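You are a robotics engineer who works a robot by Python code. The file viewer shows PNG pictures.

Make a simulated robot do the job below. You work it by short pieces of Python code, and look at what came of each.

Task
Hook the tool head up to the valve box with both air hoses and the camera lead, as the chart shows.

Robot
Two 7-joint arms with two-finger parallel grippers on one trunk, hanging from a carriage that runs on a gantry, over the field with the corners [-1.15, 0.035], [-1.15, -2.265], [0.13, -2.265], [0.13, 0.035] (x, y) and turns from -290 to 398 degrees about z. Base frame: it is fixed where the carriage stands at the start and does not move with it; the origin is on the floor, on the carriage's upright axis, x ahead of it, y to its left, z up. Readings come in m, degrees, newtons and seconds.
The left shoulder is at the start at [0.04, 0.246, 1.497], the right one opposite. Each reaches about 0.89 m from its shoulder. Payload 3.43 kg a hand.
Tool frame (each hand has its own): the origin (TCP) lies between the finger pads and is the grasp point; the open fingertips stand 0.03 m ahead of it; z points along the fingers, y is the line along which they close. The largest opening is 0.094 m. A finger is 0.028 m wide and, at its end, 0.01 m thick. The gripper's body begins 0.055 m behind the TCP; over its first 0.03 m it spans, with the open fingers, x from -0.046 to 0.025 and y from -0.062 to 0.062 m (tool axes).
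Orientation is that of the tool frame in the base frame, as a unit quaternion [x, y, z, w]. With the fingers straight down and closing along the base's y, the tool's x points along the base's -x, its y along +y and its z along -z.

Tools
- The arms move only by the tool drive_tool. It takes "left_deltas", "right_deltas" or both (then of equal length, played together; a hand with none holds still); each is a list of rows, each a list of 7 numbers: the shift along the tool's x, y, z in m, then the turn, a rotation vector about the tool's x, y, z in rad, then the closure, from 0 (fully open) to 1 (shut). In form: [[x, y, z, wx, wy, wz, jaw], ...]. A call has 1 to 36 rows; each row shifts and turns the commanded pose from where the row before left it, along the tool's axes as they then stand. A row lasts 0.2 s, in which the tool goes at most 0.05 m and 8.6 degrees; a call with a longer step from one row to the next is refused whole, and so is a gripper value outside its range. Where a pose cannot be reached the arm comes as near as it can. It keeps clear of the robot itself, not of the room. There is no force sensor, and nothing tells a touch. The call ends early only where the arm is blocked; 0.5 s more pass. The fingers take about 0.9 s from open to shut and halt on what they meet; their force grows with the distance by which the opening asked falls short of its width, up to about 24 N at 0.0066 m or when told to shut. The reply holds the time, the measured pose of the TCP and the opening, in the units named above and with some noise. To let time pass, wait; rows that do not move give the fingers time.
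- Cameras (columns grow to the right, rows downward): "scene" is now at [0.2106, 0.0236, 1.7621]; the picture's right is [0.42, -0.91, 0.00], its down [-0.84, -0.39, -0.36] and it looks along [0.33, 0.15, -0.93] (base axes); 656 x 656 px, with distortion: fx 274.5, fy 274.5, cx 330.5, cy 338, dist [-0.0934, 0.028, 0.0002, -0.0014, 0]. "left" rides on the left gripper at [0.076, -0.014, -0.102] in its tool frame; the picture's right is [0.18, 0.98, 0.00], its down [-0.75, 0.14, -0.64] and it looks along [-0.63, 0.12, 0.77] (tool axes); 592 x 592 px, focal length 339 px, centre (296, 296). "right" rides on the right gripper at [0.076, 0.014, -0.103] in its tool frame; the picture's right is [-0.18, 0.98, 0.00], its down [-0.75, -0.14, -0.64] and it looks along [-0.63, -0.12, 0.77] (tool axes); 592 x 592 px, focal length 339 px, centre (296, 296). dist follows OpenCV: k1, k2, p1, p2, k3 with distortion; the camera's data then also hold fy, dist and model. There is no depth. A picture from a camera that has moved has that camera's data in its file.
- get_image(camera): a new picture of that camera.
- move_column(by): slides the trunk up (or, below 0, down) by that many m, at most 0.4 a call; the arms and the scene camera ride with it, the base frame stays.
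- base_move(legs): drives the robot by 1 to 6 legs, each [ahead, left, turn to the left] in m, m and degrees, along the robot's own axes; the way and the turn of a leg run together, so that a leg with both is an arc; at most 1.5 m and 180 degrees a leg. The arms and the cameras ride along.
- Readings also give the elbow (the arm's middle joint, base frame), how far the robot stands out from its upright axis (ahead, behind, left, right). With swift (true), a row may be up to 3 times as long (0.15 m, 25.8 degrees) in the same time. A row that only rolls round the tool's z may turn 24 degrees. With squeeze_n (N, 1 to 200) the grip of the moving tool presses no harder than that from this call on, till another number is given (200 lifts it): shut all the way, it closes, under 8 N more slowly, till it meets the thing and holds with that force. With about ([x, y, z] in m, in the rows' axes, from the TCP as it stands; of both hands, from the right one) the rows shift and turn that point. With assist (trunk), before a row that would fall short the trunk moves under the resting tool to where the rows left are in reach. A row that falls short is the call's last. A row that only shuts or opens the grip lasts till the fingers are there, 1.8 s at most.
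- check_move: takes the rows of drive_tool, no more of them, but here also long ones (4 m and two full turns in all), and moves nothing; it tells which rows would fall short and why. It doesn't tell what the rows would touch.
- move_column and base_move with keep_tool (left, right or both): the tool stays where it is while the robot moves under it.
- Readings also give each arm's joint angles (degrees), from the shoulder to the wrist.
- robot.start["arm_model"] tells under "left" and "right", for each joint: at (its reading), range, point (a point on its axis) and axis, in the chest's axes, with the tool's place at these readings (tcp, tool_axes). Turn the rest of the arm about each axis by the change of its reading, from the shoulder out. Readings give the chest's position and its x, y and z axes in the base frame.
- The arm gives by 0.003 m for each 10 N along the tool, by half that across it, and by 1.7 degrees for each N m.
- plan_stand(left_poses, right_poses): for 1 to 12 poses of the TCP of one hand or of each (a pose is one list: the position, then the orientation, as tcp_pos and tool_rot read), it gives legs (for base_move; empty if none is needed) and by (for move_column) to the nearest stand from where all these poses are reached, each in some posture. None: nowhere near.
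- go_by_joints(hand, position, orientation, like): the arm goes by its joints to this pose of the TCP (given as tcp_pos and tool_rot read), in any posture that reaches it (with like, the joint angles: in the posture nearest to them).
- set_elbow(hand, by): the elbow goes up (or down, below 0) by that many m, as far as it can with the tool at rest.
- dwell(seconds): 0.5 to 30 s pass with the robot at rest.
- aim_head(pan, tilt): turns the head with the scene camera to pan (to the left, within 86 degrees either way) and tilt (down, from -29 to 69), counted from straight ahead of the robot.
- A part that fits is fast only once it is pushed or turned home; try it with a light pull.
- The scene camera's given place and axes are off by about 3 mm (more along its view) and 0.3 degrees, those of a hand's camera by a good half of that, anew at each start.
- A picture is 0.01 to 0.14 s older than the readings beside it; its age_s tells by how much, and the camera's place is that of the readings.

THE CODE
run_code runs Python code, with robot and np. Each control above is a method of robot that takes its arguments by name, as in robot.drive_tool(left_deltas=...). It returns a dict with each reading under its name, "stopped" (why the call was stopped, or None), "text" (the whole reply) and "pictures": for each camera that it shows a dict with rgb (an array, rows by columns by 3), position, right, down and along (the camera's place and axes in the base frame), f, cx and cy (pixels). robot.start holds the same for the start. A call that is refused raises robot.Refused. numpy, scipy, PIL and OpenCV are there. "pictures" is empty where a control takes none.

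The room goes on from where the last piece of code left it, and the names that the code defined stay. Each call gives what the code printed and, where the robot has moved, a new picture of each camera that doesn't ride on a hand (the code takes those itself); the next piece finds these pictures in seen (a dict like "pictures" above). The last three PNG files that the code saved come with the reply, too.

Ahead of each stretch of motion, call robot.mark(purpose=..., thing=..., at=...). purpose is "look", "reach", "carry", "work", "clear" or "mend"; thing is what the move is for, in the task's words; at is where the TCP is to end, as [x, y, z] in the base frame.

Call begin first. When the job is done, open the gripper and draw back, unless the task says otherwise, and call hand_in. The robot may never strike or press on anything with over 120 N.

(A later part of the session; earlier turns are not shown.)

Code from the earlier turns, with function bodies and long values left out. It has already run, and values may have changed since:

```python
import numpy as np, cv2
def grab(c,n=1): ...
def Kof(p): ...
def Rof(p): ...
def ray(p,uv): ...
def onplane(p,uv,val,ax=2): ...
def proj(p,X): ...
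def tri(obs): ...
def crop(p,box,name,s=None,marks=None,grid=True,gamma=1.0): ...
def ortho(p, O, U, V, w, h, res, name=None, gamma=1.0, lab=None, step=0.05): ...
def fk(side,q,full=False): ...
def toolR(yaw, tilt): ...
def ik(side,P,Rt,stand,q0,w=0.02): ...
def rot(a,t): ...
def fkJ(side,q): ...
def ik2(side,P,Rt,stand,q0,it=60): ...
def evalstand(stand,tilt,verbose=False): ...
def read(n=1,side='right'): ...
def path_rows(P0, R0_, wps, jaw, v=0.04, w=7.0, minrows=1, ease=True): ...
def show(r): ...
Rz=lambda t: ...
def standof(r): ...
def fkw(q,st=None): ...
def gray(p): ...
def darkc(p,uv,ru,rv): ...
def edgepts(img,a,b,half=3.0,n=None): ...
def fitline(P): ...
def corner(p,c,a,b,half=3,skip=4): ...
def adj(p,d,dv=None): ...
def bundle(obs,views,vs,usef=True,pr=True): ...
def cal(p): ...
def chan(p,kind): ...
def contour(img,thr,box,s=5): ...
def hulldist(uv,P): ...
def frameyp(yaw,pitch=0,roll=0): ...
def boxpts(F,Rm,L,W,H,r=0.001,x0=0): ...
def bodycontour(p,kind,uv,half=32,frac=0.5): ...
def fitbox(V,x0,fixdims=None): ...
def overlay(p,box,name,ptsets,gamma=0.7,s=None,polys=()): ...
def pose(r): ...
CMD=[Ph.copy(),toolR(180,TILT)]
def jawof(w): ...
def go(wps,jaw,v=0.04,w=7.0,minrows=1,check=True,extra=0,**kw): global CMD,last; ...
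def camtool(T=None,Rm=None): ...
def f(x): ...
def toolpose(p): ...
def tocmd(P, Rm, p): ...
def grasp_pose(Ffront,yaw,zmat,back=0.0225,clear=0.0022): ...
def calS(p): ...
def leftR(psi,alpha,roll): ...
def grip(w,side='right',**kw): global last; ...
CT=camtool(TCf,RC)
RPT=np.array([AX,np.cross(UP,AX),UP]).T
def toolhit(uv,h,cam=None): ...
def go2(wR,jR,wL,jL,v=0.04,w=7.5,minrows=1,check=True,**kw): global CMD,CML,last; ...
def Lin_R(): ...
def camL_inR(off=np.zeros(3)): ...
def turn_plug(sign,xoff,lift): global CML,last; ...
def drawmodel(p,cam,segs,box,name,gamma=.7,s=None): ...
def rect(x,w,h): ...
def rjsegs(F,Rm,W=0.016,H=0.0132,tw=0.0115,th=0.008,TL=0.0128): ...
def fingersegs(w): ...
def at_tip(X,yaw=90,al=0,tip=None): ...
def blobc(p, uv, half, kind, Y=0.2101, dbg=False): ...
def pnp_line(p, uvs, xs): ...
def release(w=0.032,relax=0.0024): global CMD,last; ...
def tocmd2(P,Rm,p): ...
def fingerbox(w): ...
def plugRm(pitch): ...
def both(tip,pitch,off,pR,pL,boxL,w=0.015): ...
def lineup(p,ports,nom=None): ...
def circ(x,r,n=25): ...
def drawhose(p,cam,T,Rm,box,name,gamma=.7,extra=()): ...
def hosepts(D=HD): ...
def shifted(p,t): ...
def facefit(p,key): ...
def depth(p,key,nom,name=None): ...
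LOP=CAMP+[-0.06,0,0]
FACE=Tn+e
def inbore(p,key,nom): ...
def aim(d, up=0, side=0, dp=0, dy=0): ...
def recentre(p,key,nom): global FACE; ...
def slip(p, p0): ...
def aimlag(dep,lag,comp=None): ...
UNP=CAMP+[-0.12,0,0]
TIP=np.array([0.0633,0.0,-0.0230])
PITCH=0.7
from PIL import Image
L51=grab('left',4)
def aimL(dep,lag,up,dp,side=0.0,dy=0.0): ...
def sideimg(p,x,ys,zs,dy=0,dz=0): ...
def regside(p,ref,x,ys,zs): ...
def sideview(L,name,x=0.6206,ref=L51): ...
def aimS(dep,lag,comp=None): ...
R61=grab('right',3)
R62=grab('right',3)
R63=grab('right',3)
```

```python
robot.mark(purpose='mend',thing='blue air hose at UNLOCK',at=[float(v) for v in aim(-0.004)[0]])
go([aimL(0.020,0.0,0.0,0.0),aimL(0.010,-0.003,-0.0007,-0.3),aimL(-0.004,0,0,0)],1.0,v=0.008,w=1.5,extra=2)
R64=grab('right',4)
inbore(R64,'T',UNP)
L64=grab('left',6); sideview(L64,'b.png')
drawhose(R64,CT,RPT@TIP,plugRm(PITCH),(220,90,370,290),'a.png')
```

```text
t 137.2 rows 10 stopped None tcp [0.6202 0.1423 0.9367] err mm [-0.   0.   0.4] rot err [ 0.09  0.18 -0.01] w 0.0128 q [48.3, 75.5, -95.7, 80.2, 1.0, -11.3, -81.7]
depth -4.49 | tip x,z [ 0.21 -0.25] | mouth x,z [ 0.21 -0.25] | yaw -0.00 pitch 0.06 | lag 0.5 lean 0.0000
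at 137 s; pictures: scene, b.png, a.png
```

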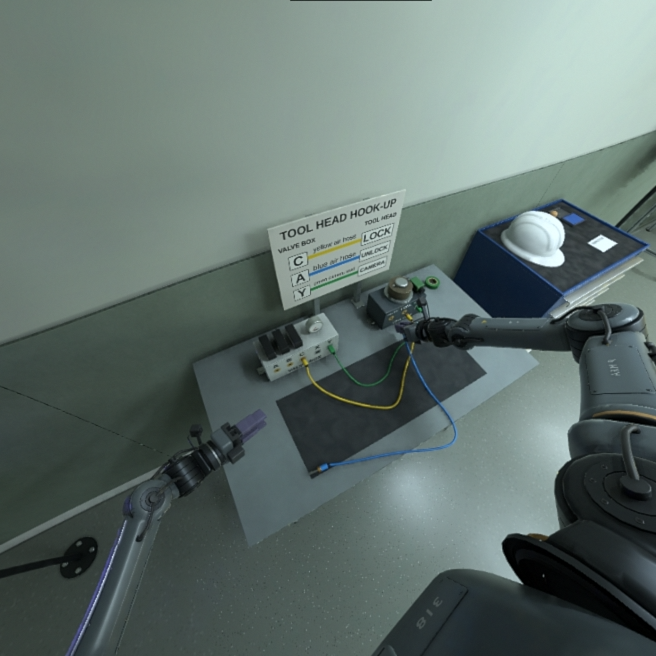

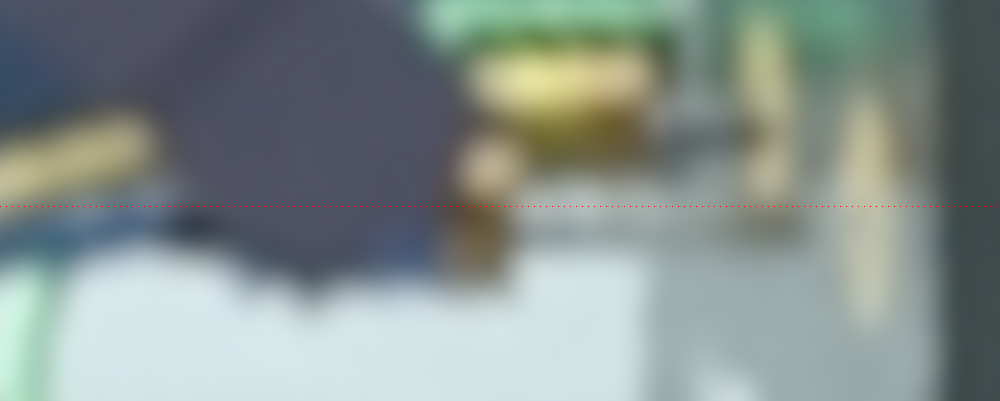

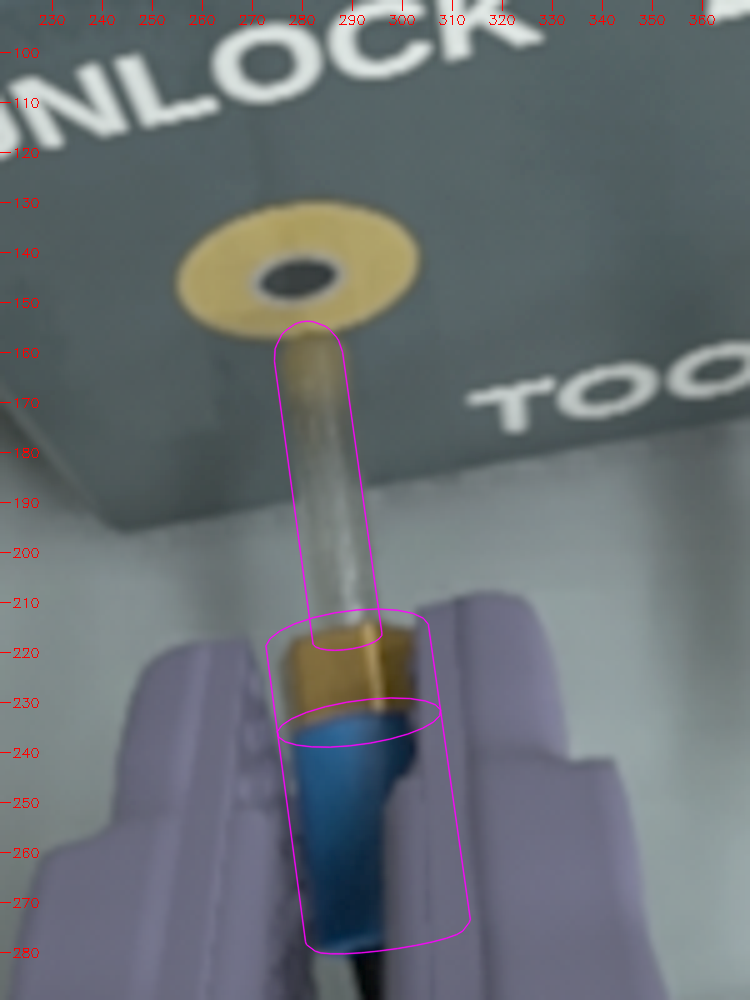

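```python
TIP=np.array([0.0628,0,-0.0230])
recentre(R64,'T',UNP)
robot.mark(purpose='work',thing='blue air hose into UNLOCK',at=[float(v) for v in aim(0.030)[0]])
go([aimL(0.002,0,0.0002,0),aimL(0.010,0.002,0.0007,0.15,0,-0.05),aimL(0.019,0.0045,0.0013,0.4,-0.0001,-0.1),aimL(0.021,0.012,0.0028,1.1,-0.0002,-0.3)],1.0,v=0.005,w=1.5,extra=1)
R65=grab('right',3)
inbore(R65,'T',UNP)
drawhose(R65,CT,RPT@TIP,plugRm(PITCH),(220,120,370,320),'a.png')
```

```text
depth -4.99 | tip x,z [ 0.21 -0.25] | mouth x,z [ 0.21 -0.24] | yaw -0.00 pitch 0.06 | lag 0.5 lean 0.0000
t 139.5 rows 11 stopped None tcp [0.6204 0.1667 0.9385] err mm [  0.8 -13.1  -0.1] rot err [-1.38 -0.11  0.16] w 0.0128 q [50.1, 72.0, -94.2, 74.8, -2.6, -9.3, -81.8]
depth 19.79 | tip x,z [ 0.11 -0.44] | mouth x,z [ 0.14 -0.29] | yaw 0.08 pitch -0.45 | lag 13.2 lean 0.0026
at 140 s; pictures: scene, a.png
```

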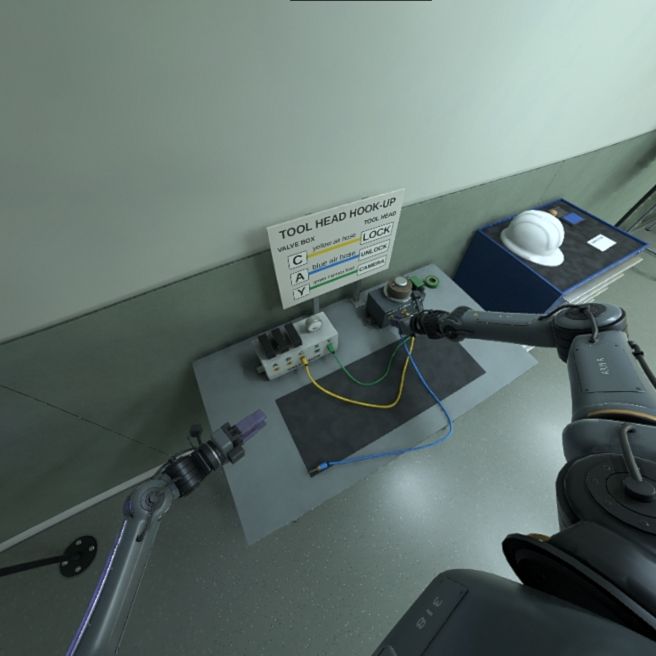

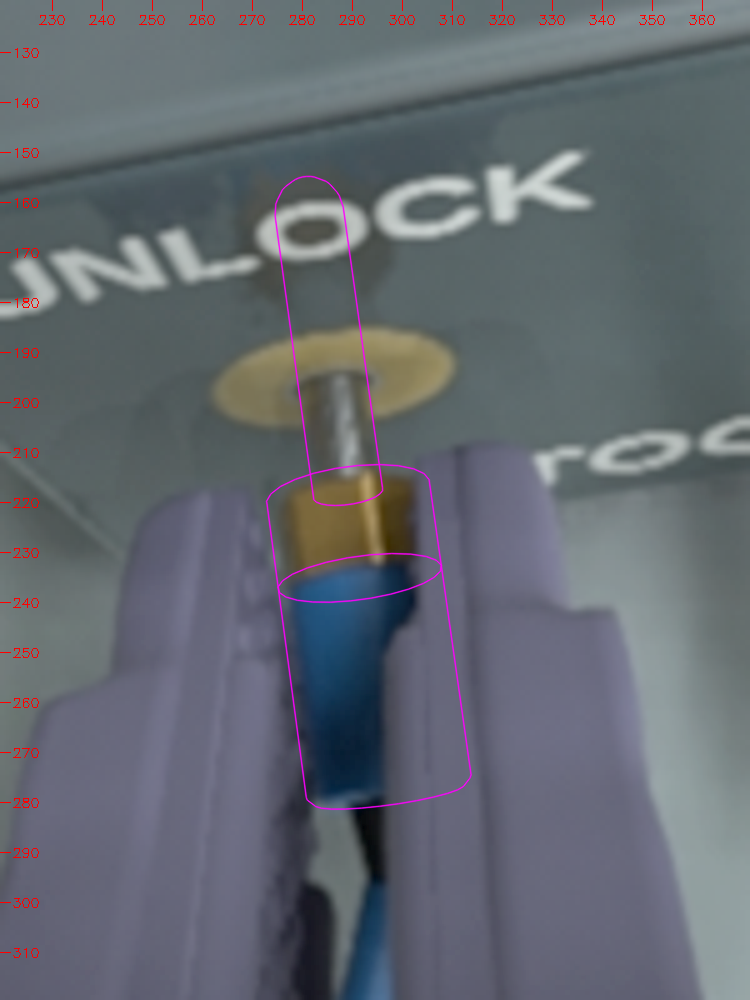

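```python
go([aimL(0.020,0.0185,0.0049,2.0,-0.0004,-0.35)],1.0,v=0.003,w=1.5,extra=2)
R66=grab('right',3)
inbore(R66,'T',UNP)
L66=grab('left',6); sideview(L66,'b.png')
drawhose(R66,CT,RPT@TIP,plugRm(PITCH),(220,120,370,320),'a.png')
```

```text
t 140.4 rows 4 stopped None tcp [0.6198 0.1691 0.9383] err mm [  0.5 -15.9  -1.7] rot err [-2.1  -0.06  0.5 ] w 0.0128 q [50.0, 71.7, -94.0, 74.2, -2.3, -9.1, -81.9]
depth 21.96 | tip x,z [ 0.21 -0.68] | mouth x,z [ 0.27 -0.64] | yaw 0.16 pitch -0.10 | lag 16.5 lean 0.0033
at 140 s; pictures: scene, b.png, a.png
```

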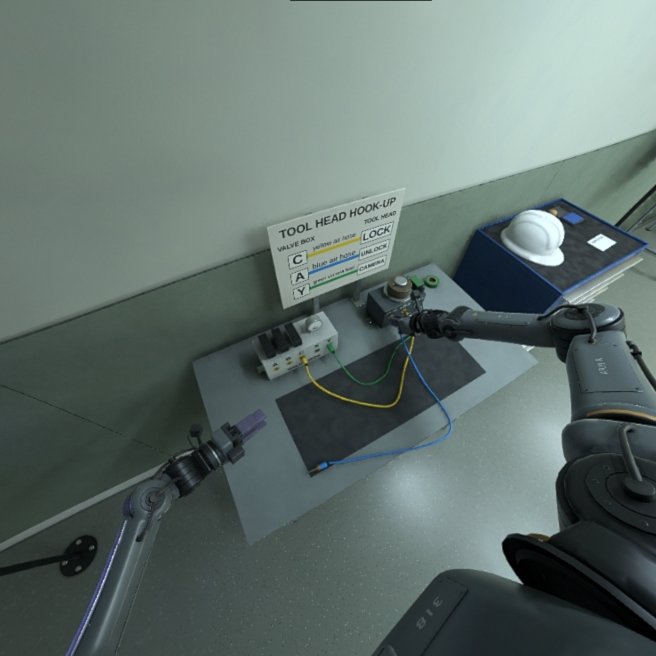

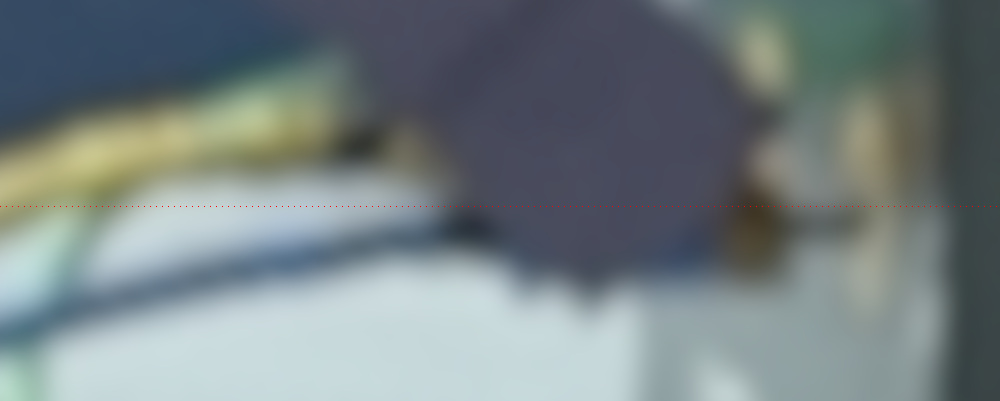

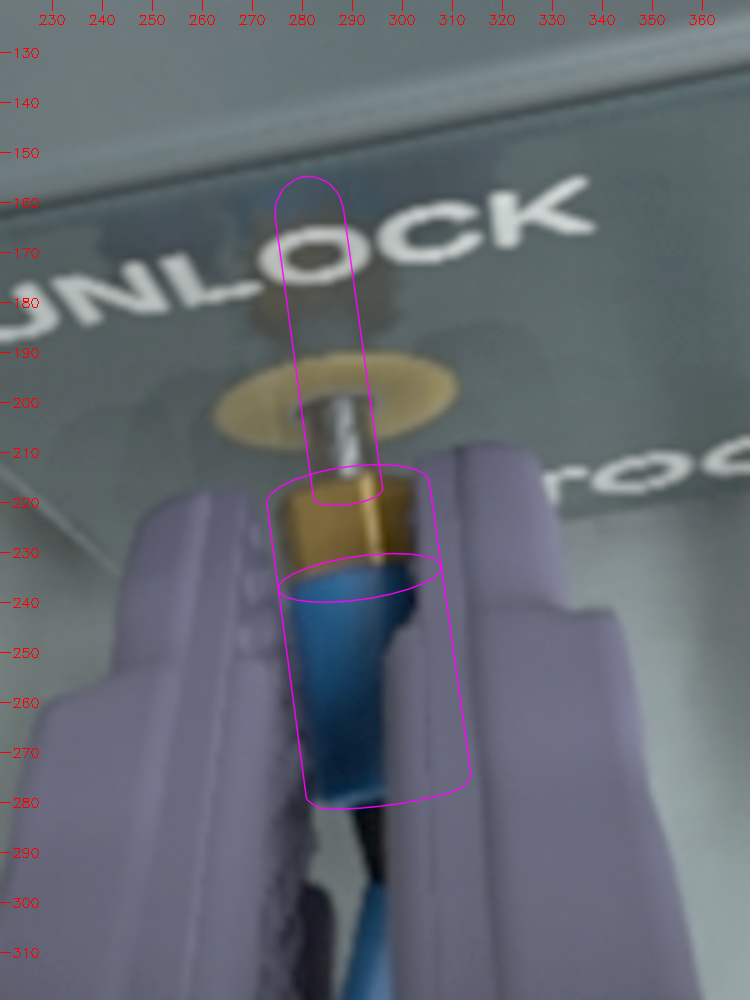

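```python
go([aimL(0.0245,0.018,0.0054,2.1,-0.0006,-0.45)],1.0,v=0.002,w=1.5,extra=2)
R67=grab('right',3)
inbore(R67,'T',UNP)
drawhose(R67,CT,RPT@TIP,plugRm(PITCH),(220,120,370,320),'a.png')
```

```text
t 141.7 rows 6 stopped None tcp [0.6205 0.1728 0.938 ] err mm [  1.4 -16.1  -2.6] rot err [-2.27 -0.13  0.57] w 0.0128 q [50.3, 71.2, -93.9, 73.6, -2.8, -9.0, -81.9]
depth 25.36 | tip x,z [ 0.2  -0.53] | mouth x,z [ 0.21 -0.49] | yaw 0.03 pitch -0.09 | lag 17.1 lean 0.0035
at 142 s; pictures: scene, a.png
```

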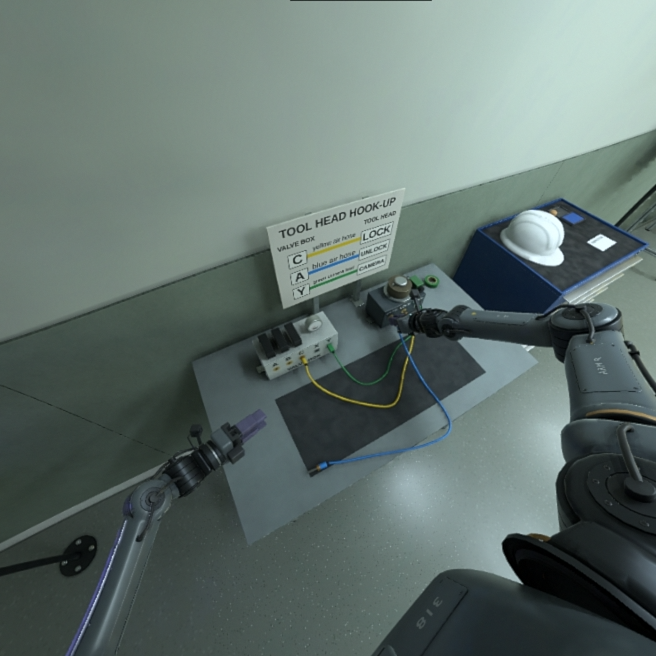

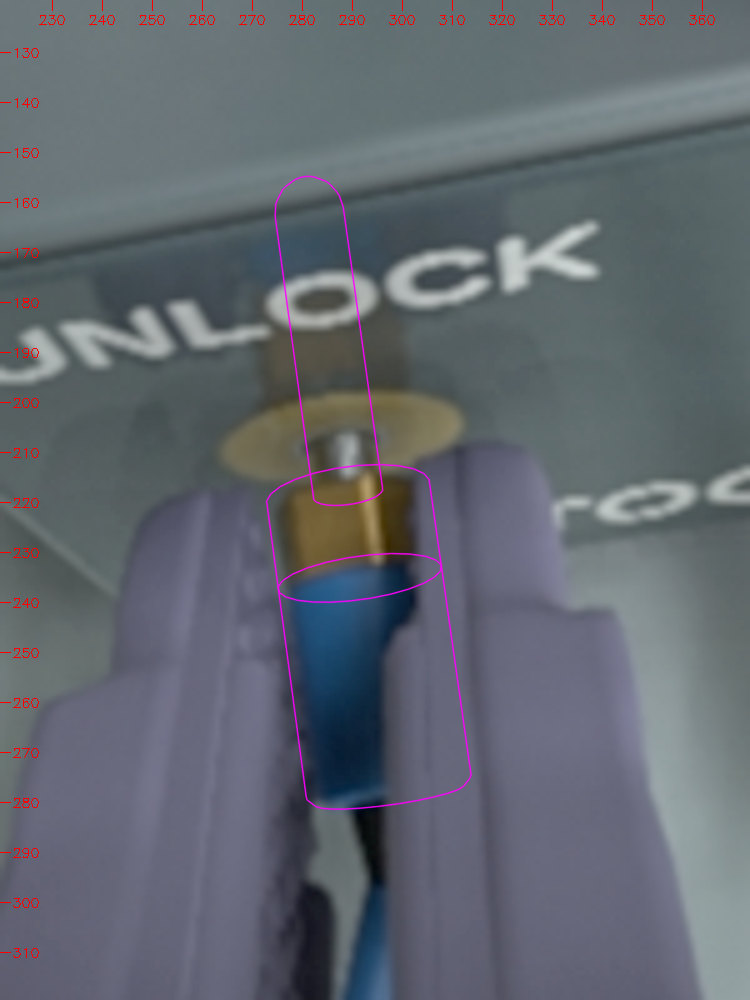

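```python
go([aimL(0.0303,0.0185,0.0056,2.15,-0.0007,-0.45)],1.0,v=0.002,w=1.5,extra=2)
R68=grab('right',3)
inbore(R68,'T',UNP)
drawhose(R68,CT,RPT@TIP,plugRm(PITCH),(220,120,370,320),'a.png')
```

```text
t 143.2 rows 7 stopped None tcp [0.6202 0.1778 0.9377] err mm [  1.2 -17.4  -3.2] rot err [-2.28 -0.02  0.52] w 0.0128 q [50.6, 70.5, -93.6, 72.4, -3.4, -8.4, -81.9]
depth 30.54 | tip x,z [ 0.11 -0.14] | mouth x,z [ 0.11 -0.04] | yaw 0.01 pitch -0.18 | lag 18.2 lean 0.0037
at 143 s; pictures: scene, a.png
```

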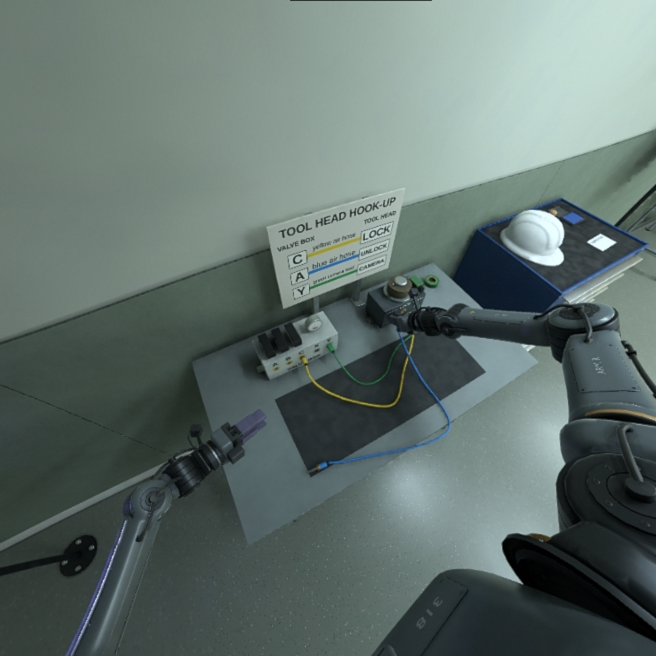

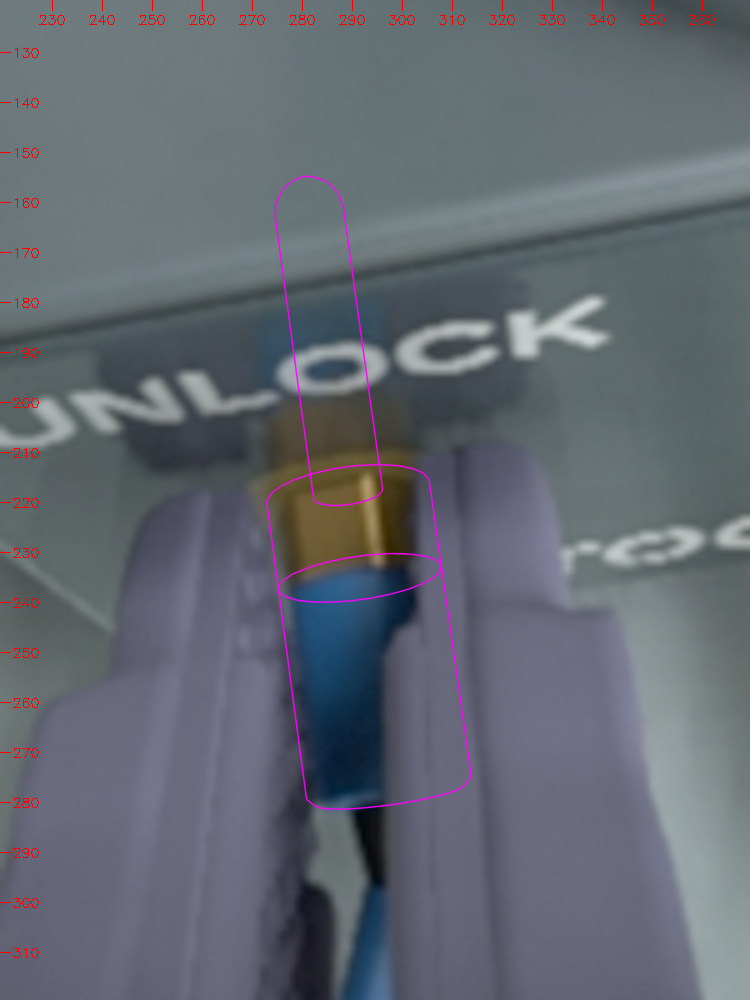

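```python
go([aimL(0.0303,-0.006,-0.0015,-0.6,0.0002,0.1)],1.0,v=0.006,w=1.5,extra=1)
R69=grab('right',3)
inbore(R69,'T',UNP)
drawhose(R69,CT,RPT@TIP,plugRm(PITCH),(220,120,370,320),'a.png')
# where the yellow plug sits at LOCK
t,res=facefit(R69,'T'); q=dict(cal(R69)); q['position']=q['position']+t
ortho(q,(0.64,0.225,0.9144),(1,0,0),(0,-1,0),0.08,0.09,0.0001,'b.png',0.7,0.005)
```

```text
t 144.7 rows 7 stopped None tcp [0.6201 0.1777 0.9381] err mm [-0.2  5.9  2.7] rot err [ 0.55 -0.04 -0.21] w 0.0128 q [49.8, 71.1, -93.5, 73.5, -2.8, -9.0, -81.9]
depth 30.55 | tip x,z [0.14 0.35] | mouth x,z [0.07 0.35] | yaw -0.12 pitch 0.01 | lag -6.3 lean -0.0009
at 145 s; pictures: scene, a.png, b.png
```

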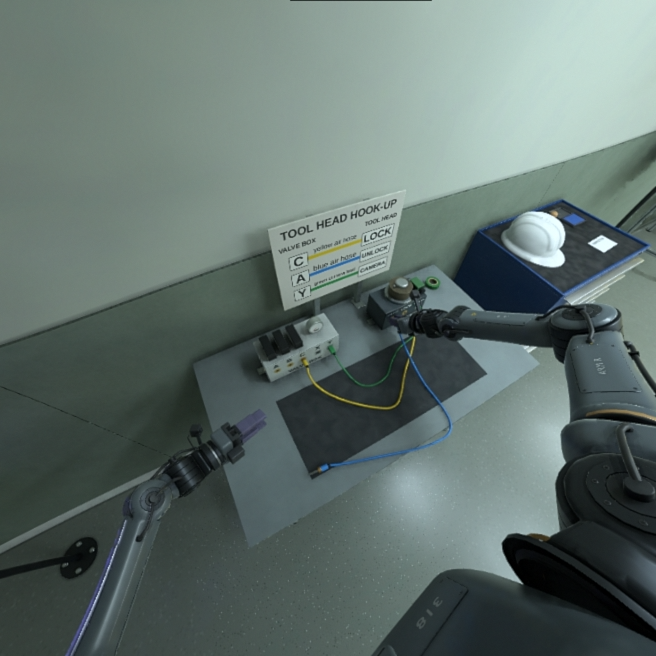

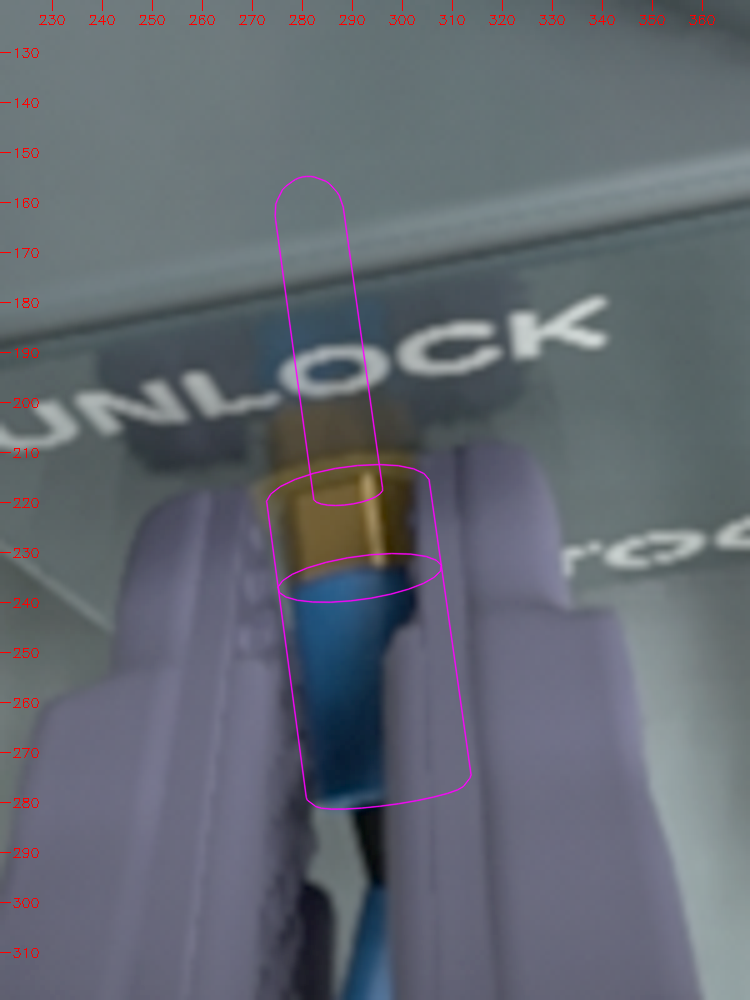

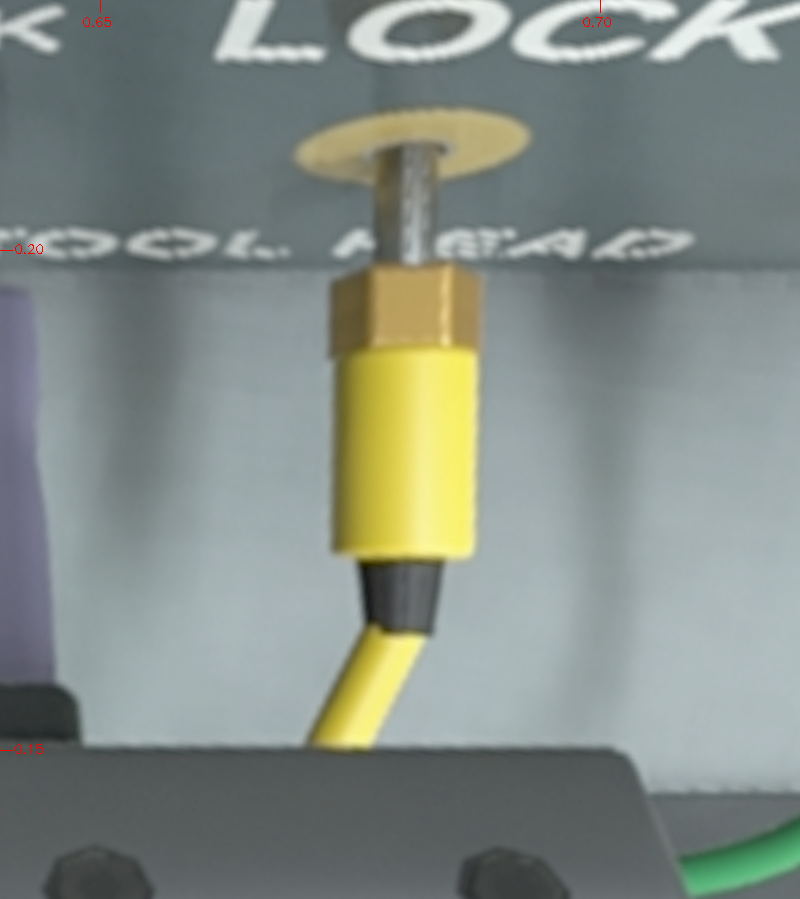

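```python
ys=np.arange(0.145,0.225,0.00007); zs=np.arange(0.935,0.895,-0.00007)
ims=[]
for L in (L64,L51):
    im=((np.clip(sideimg(L,0.6806,ys,zs),0,255)/255)**0.7*255).astype(np.uint8).copy(); im[int(0.0206/0.00007),::6]=(255,0,0); ims.append(im)
Image.fromarray(np.vstack(ims)).save('a.png')
```

```text
at 145 s; pictures: a.png
```

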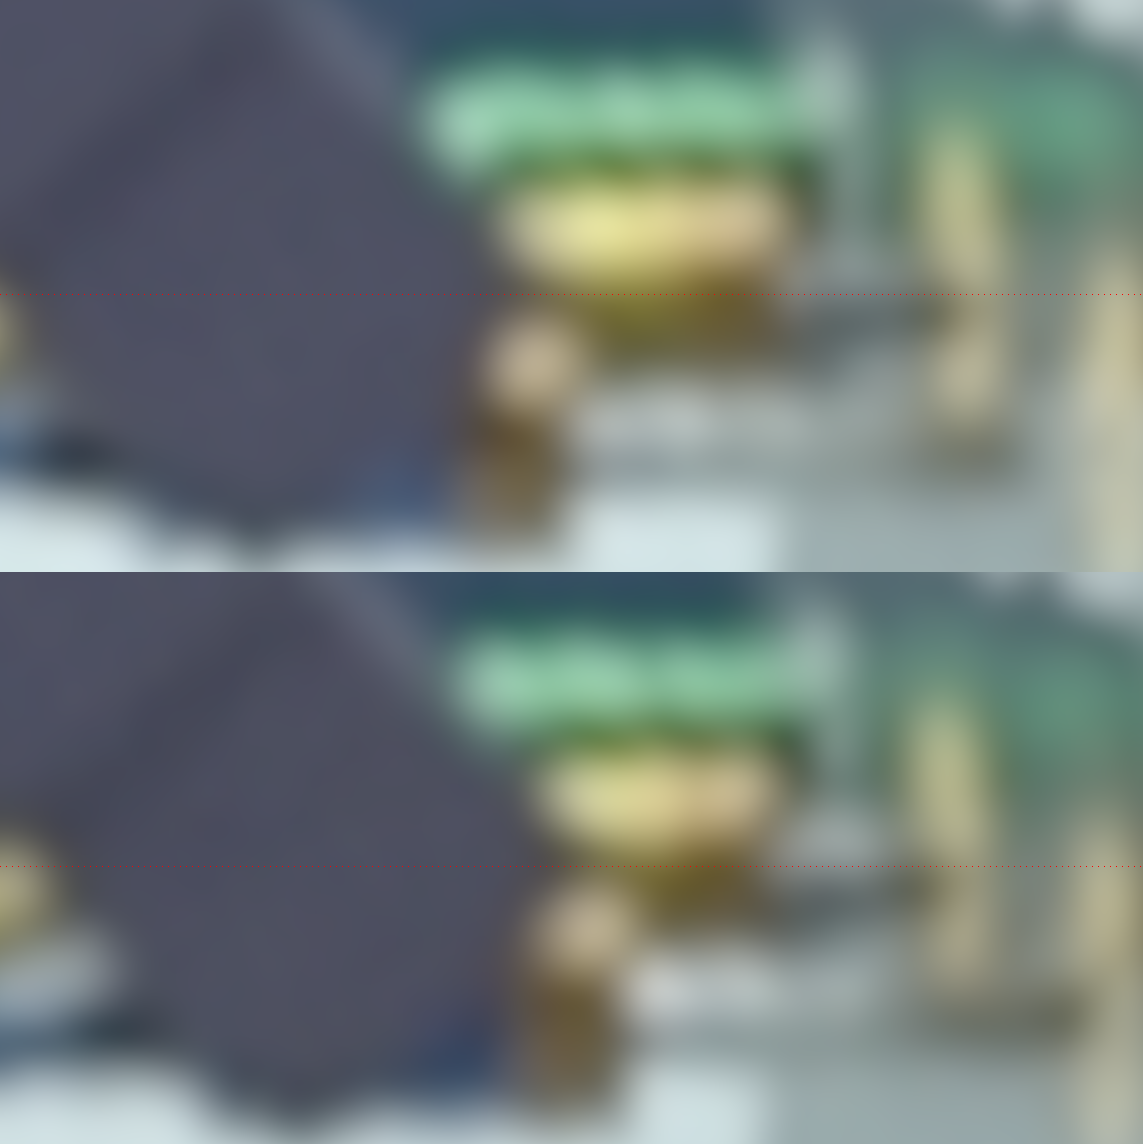

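```python
RU_home=R69
robot.mark(purpose='clear',thing='blue air hose at UNLOCK',at=[float(v) for v in CMD[0]+[0.004,-0.008,0.028]])
release(0.028,0.0045)
FACE_U=FACE.copy(); FACE=FACE_U+[0.06,0,0]; print('offset',(FACE_U-UNP)*1000)
TIP=np.array([0.0645,0,-0.0225]); PITCH=0.0
Pg,Rg=aimL(0.0172,0,0,0)
robot.mark(purpose='reach',thing='yellow air hose at LOCK',at=[float(v) for v in Pg])
P0=CMD[0].copy()
go([(P0+[0.002,-0.004,0.022],Rg),((P0+Pg)/2+[0,-0.002,0.032],Rg),(Pg+[-0.002,-0.002,0.022],Rg),(Pg,Rg)],jawof(0.028),v=0.018,extra=1)
R70=grab('right',3)
inbore(R70,'T',LOP)
drawhose(R70,CT,RPT@TIP,plugRm(PITCH),(220,120,370,320),'a.png')
```

```text
released 0.0277 None
offset [-0.5963 -0.1032 -1.5921]
t 147.4 rows 9 stopped None tcp [0.6795 0.1624 0.9356] err mm [-0.5 -0.1  0.3] rot err [-0.28  0.21 -0.09] w 0.0277 q [49.7, 72.8, -97.4, 66.7, 1.6, -0.4, -80.7]
depth 17.19 | tip x,z [-0.16 -0.43] | mouth x,z [-0.17 -0.37] | yaw -0.04 pitch -0.21 | lag 0.0 lean 0.0000
at 147 s; pictures: scene, a.png
```

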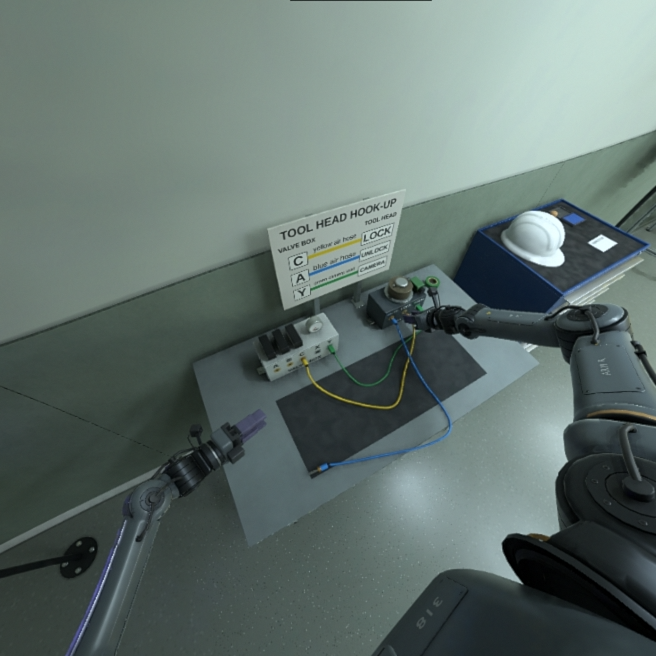

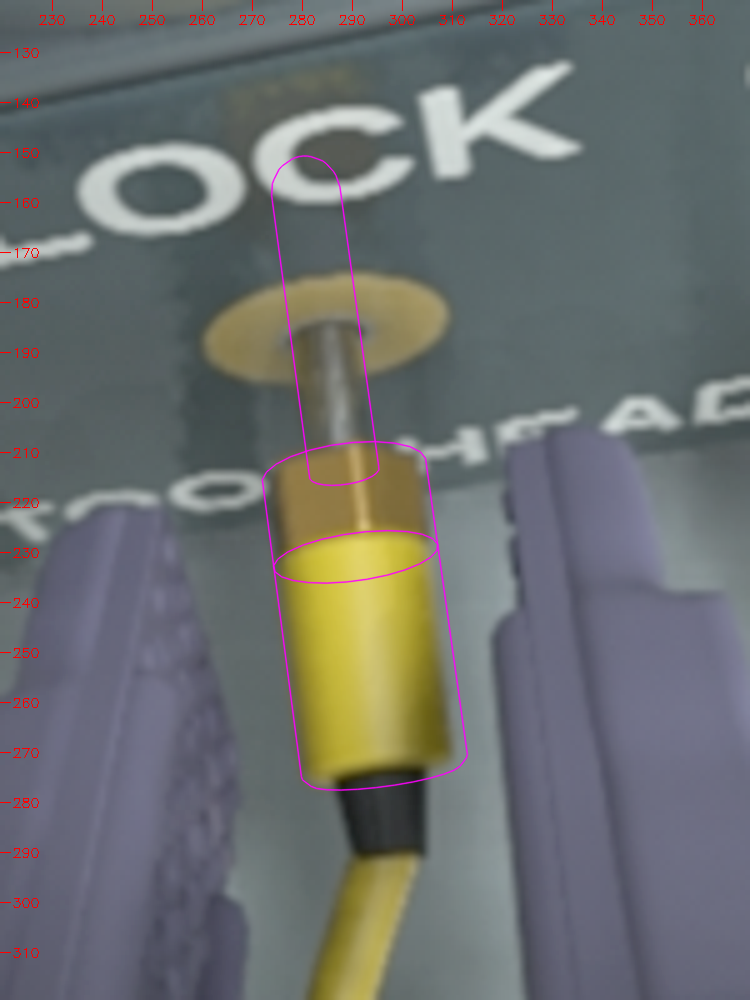

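```python
grip(None)
R71=grab('right',3)
inbore(R71,'T',LOP)
drawhose(R71,CT,RPT@TIP,plugRm(PITCH),(220,120,370,320),'a.png')
```

```text
t 148.4 stopped None wR 0.0129 wL 0.0298 R [0.6794, 0.1626, 0.9364] L [0.0593, 0.0473, 1.0038]
depth 17.38 | tip x,z [-0.23  1.13] | mouth x,z [-0.25  1.03] | yaw -0.06 pitch 0.32 | lag -0.2 lean 0.0000
at 148 s; pictures: scene, a.png
```

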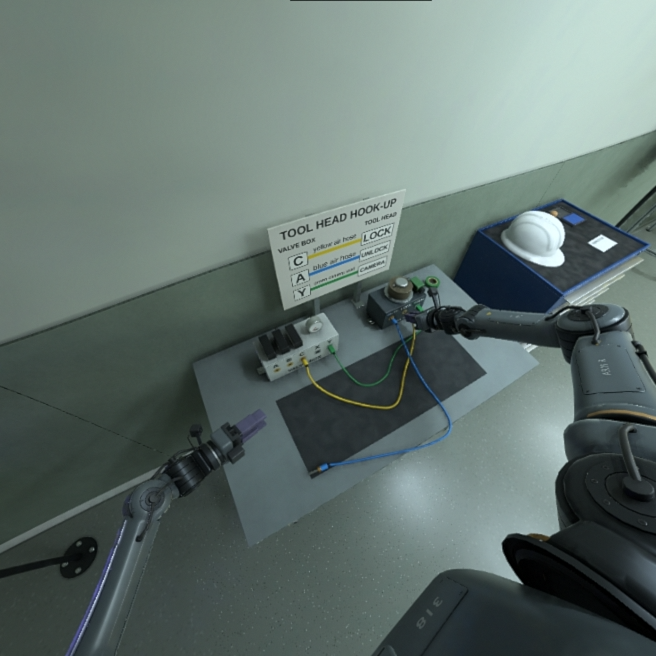

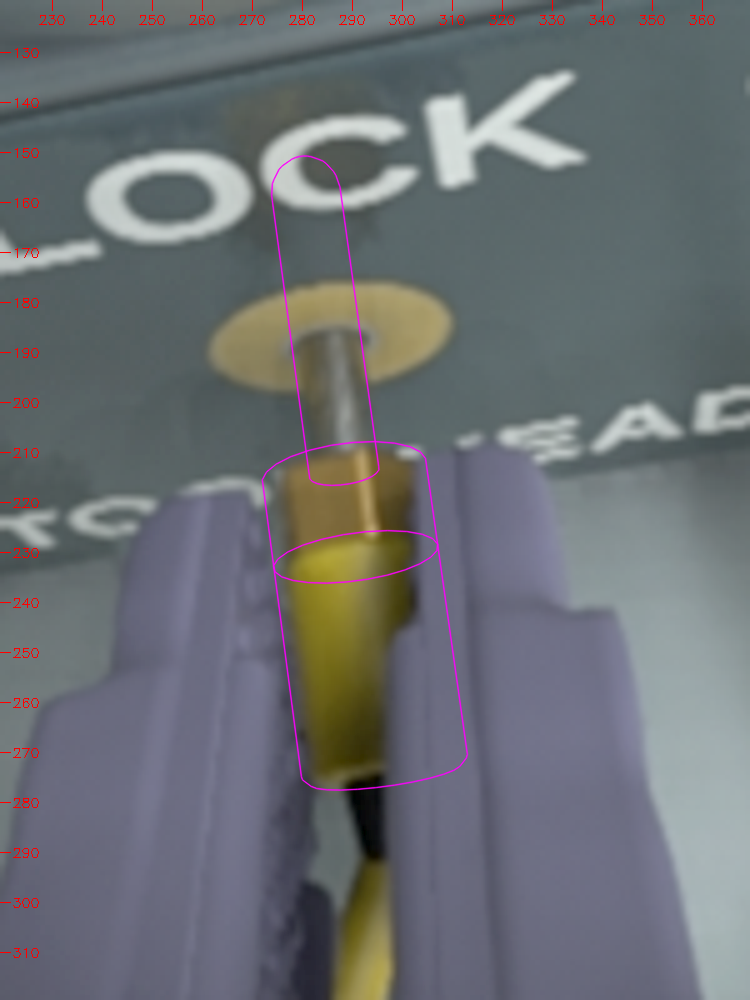

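```python
TIP=np.array([0.0643,0,-0.0235]); PITCH=0.0
recentre(R71,'T',LOP)
robot.mark(purpose='work',thing='yellow air hose into LOCK',at=[float(v) for v in aimL(0.030,0,0,0)[0]])
go([aimL(0.019,0.005,0.0013,0.45,-0.0001,-0.1),aimL(0.021,0.013,0.0034,1.35,-0.0003,-0.3)],1.0,v=0.004,w=1.5,extra=1)
R72=grab('right',3)
inbore(R72,'T',LOP)
drawhose(R72,CT,RPT@TIP,plugRm(PITCH),(220,120,370,320),'a.png')
```

```text
depth 17.19 | tip x,z [-0.23  0.13] | mouth x,z [-0.25  0.03] | yaw -0.06 pitch 0.32 | lag -0.2 lean 0.0000
t 150.2 rows 7 stopped None tcp [0.6799 0.1664 0.9363] err mm [  0.2 -12.4  -1.3] rot err [-1.3   0.27  0.5 ] w 0.0129 q [49.9, 72.0, -97.0, 65.2, 1.3, 0.4, -80.9]
depth 20.94 | tip x,z [ 0.23 -1.19] | mouth x,z [ 0.3  -1.22] | yaw 0.17 pitch 0.06 | lag 13.1 lean 0.0027
at 150 s; pictures: scene, a.png
```

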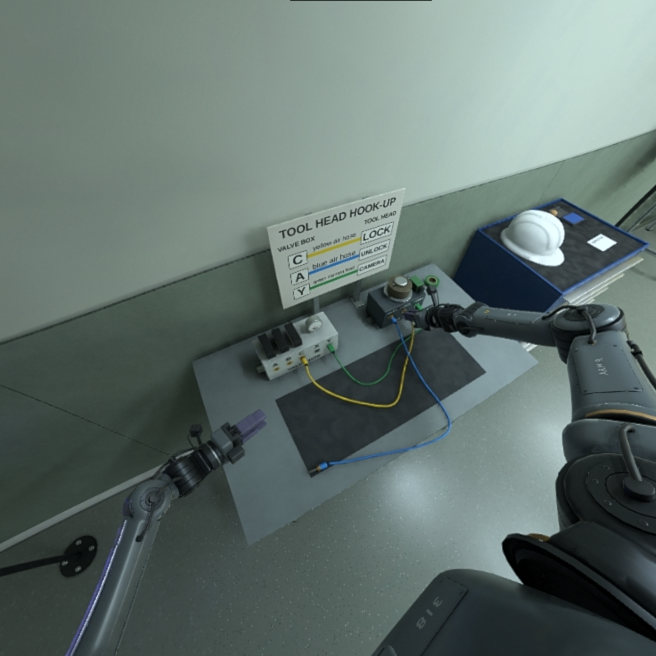

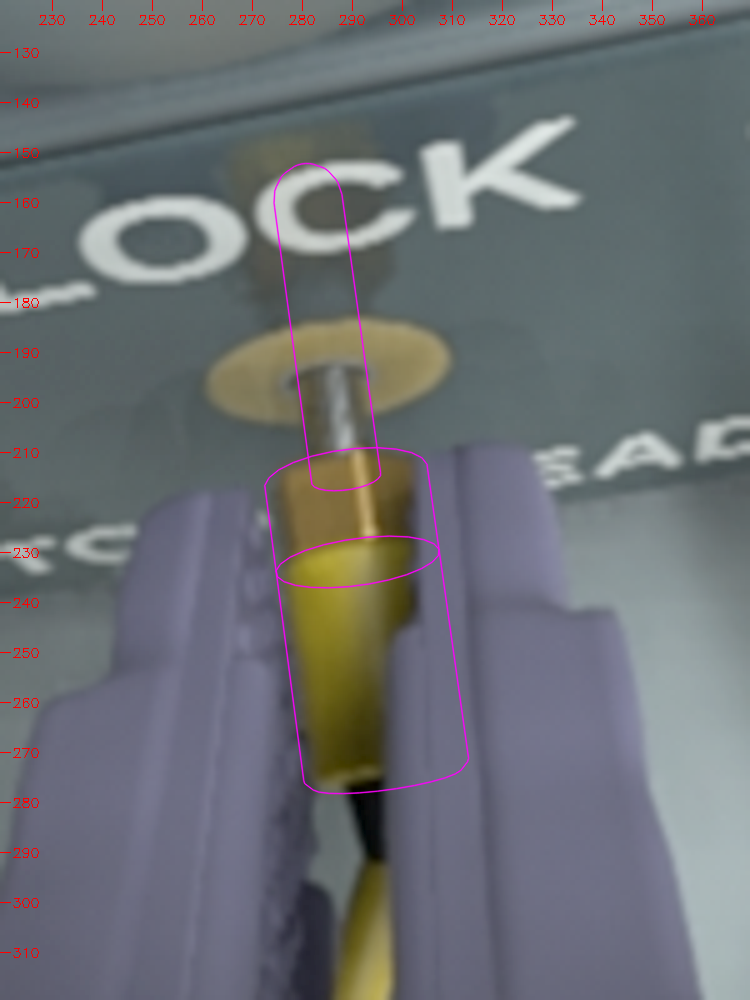

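```python
go([aimL(0.021,0.014,0.0050,1.45,-0.0007,-0.4),aimL(0.0245,0.0175,0.0063,1.85,-0.0009,-0.5)],1.0,v=0.002,w=1.5,extra=2)
R73=grab('right',3)
inbore(R73,'T',LOP)
drawhose(R73,CT,RPT@TIP,plugRm(PITCH),(220,120,370,320),'a.png')
```

```text
t 151.9 rows 8 stopped None tcp [0.6802 0.1751 0.9366] err mm [  1.2 -11.5  -3.7] rot err [-2.03 -0.03  0.39] w 0.0129 q [50.7, 70.8, -96.7, 63.6, -0.1, 0.4, -81.0]
depth 29.88 | tip x,z [ 0.16 -0.77] | mouth x,z [ 0.07 -0.67] | yaw -0.17 pitch -0.20 | lag 12.1 lean 0.0025
at 152 s; pictures: scene, a.png
```

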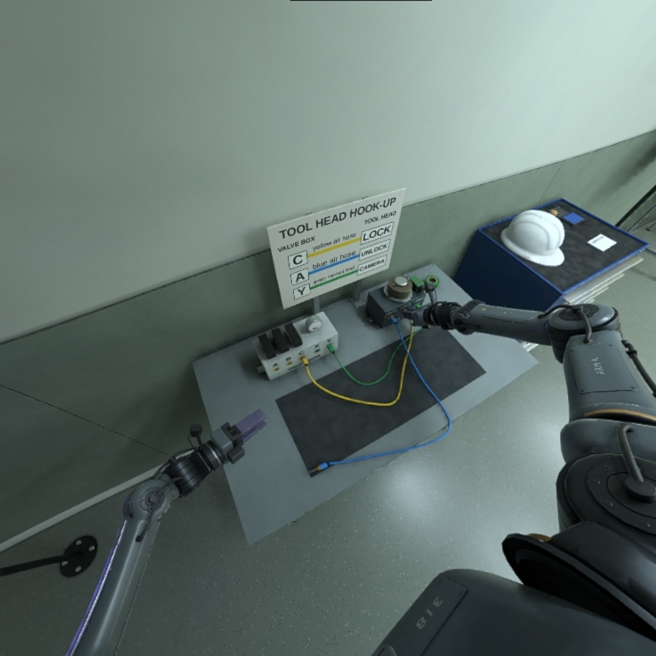

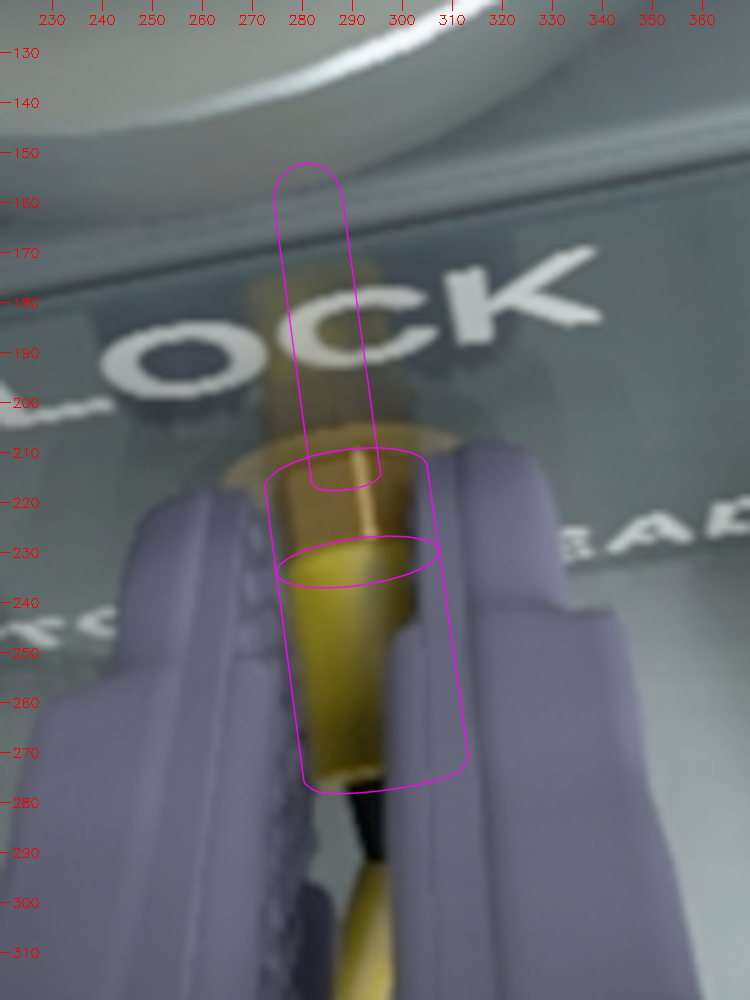

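```python
go([aimL(0.030,0.016,0.0076,2.2,-0.001,-0.5)],1.0,v=0.003,w=1.5,extra=1)
R74=grab('right',3)
inbore(R74,'T',LOP)
go([aimL(0.0301,-0.006,-0.0022,-0.7,0.0002,0.1)],1.0,v=0.007,w=1.5,extra=1)
R75=grab('right',3)
inbore(R75,'T',LOP)
drawhose(R75,CT,RPT@TIP,plugRm(PITCH),(220,120,370,320),'a.png')
S=grab('scene',4)
ortho(calS(S),(0.05,0.25,0.868),(1,0,0),(0,-1,0),0.78,0.52,0.0006,'b.png',0.7,0.05)
```

```text
t 152.6 rows 3 stopped None tcp [0.6801 0.1751 0.9366] err mm [  1.2 -15.3  -4.9] rot err [-2.23 -0.26  0.12] w 0.0129 q [50.6, 70.7, -96.6, 63.6, 0.0, 0.1, -81.0]
depth 29.99 | tip x,z [ 0.29 -0.65] | mouth x,z [ 0.12 -0.62] | yaw -0.33 pitch -0.05 | lag 16.0 lean 0.0033
t 153.9 rows 6 stopped None tcp [0.6803 0.1752 0.9368] err mm [-0.2  5.5  3.3] rot err [ 0.42  0.15 -0.04] w 0.0129 q [50.0, 71.3, -96.4, 64.3, 0.2, 0.4, -81.0]
depth 29.99 | tip x,z [ 0.04 -0.54] | mouth x,z [ 0.04 -0.44] | yaw 0.01 pitch -0.19 | lag -5.9 lean -0.0011
at 154 s; pictures: scene, a.png, b.png
```

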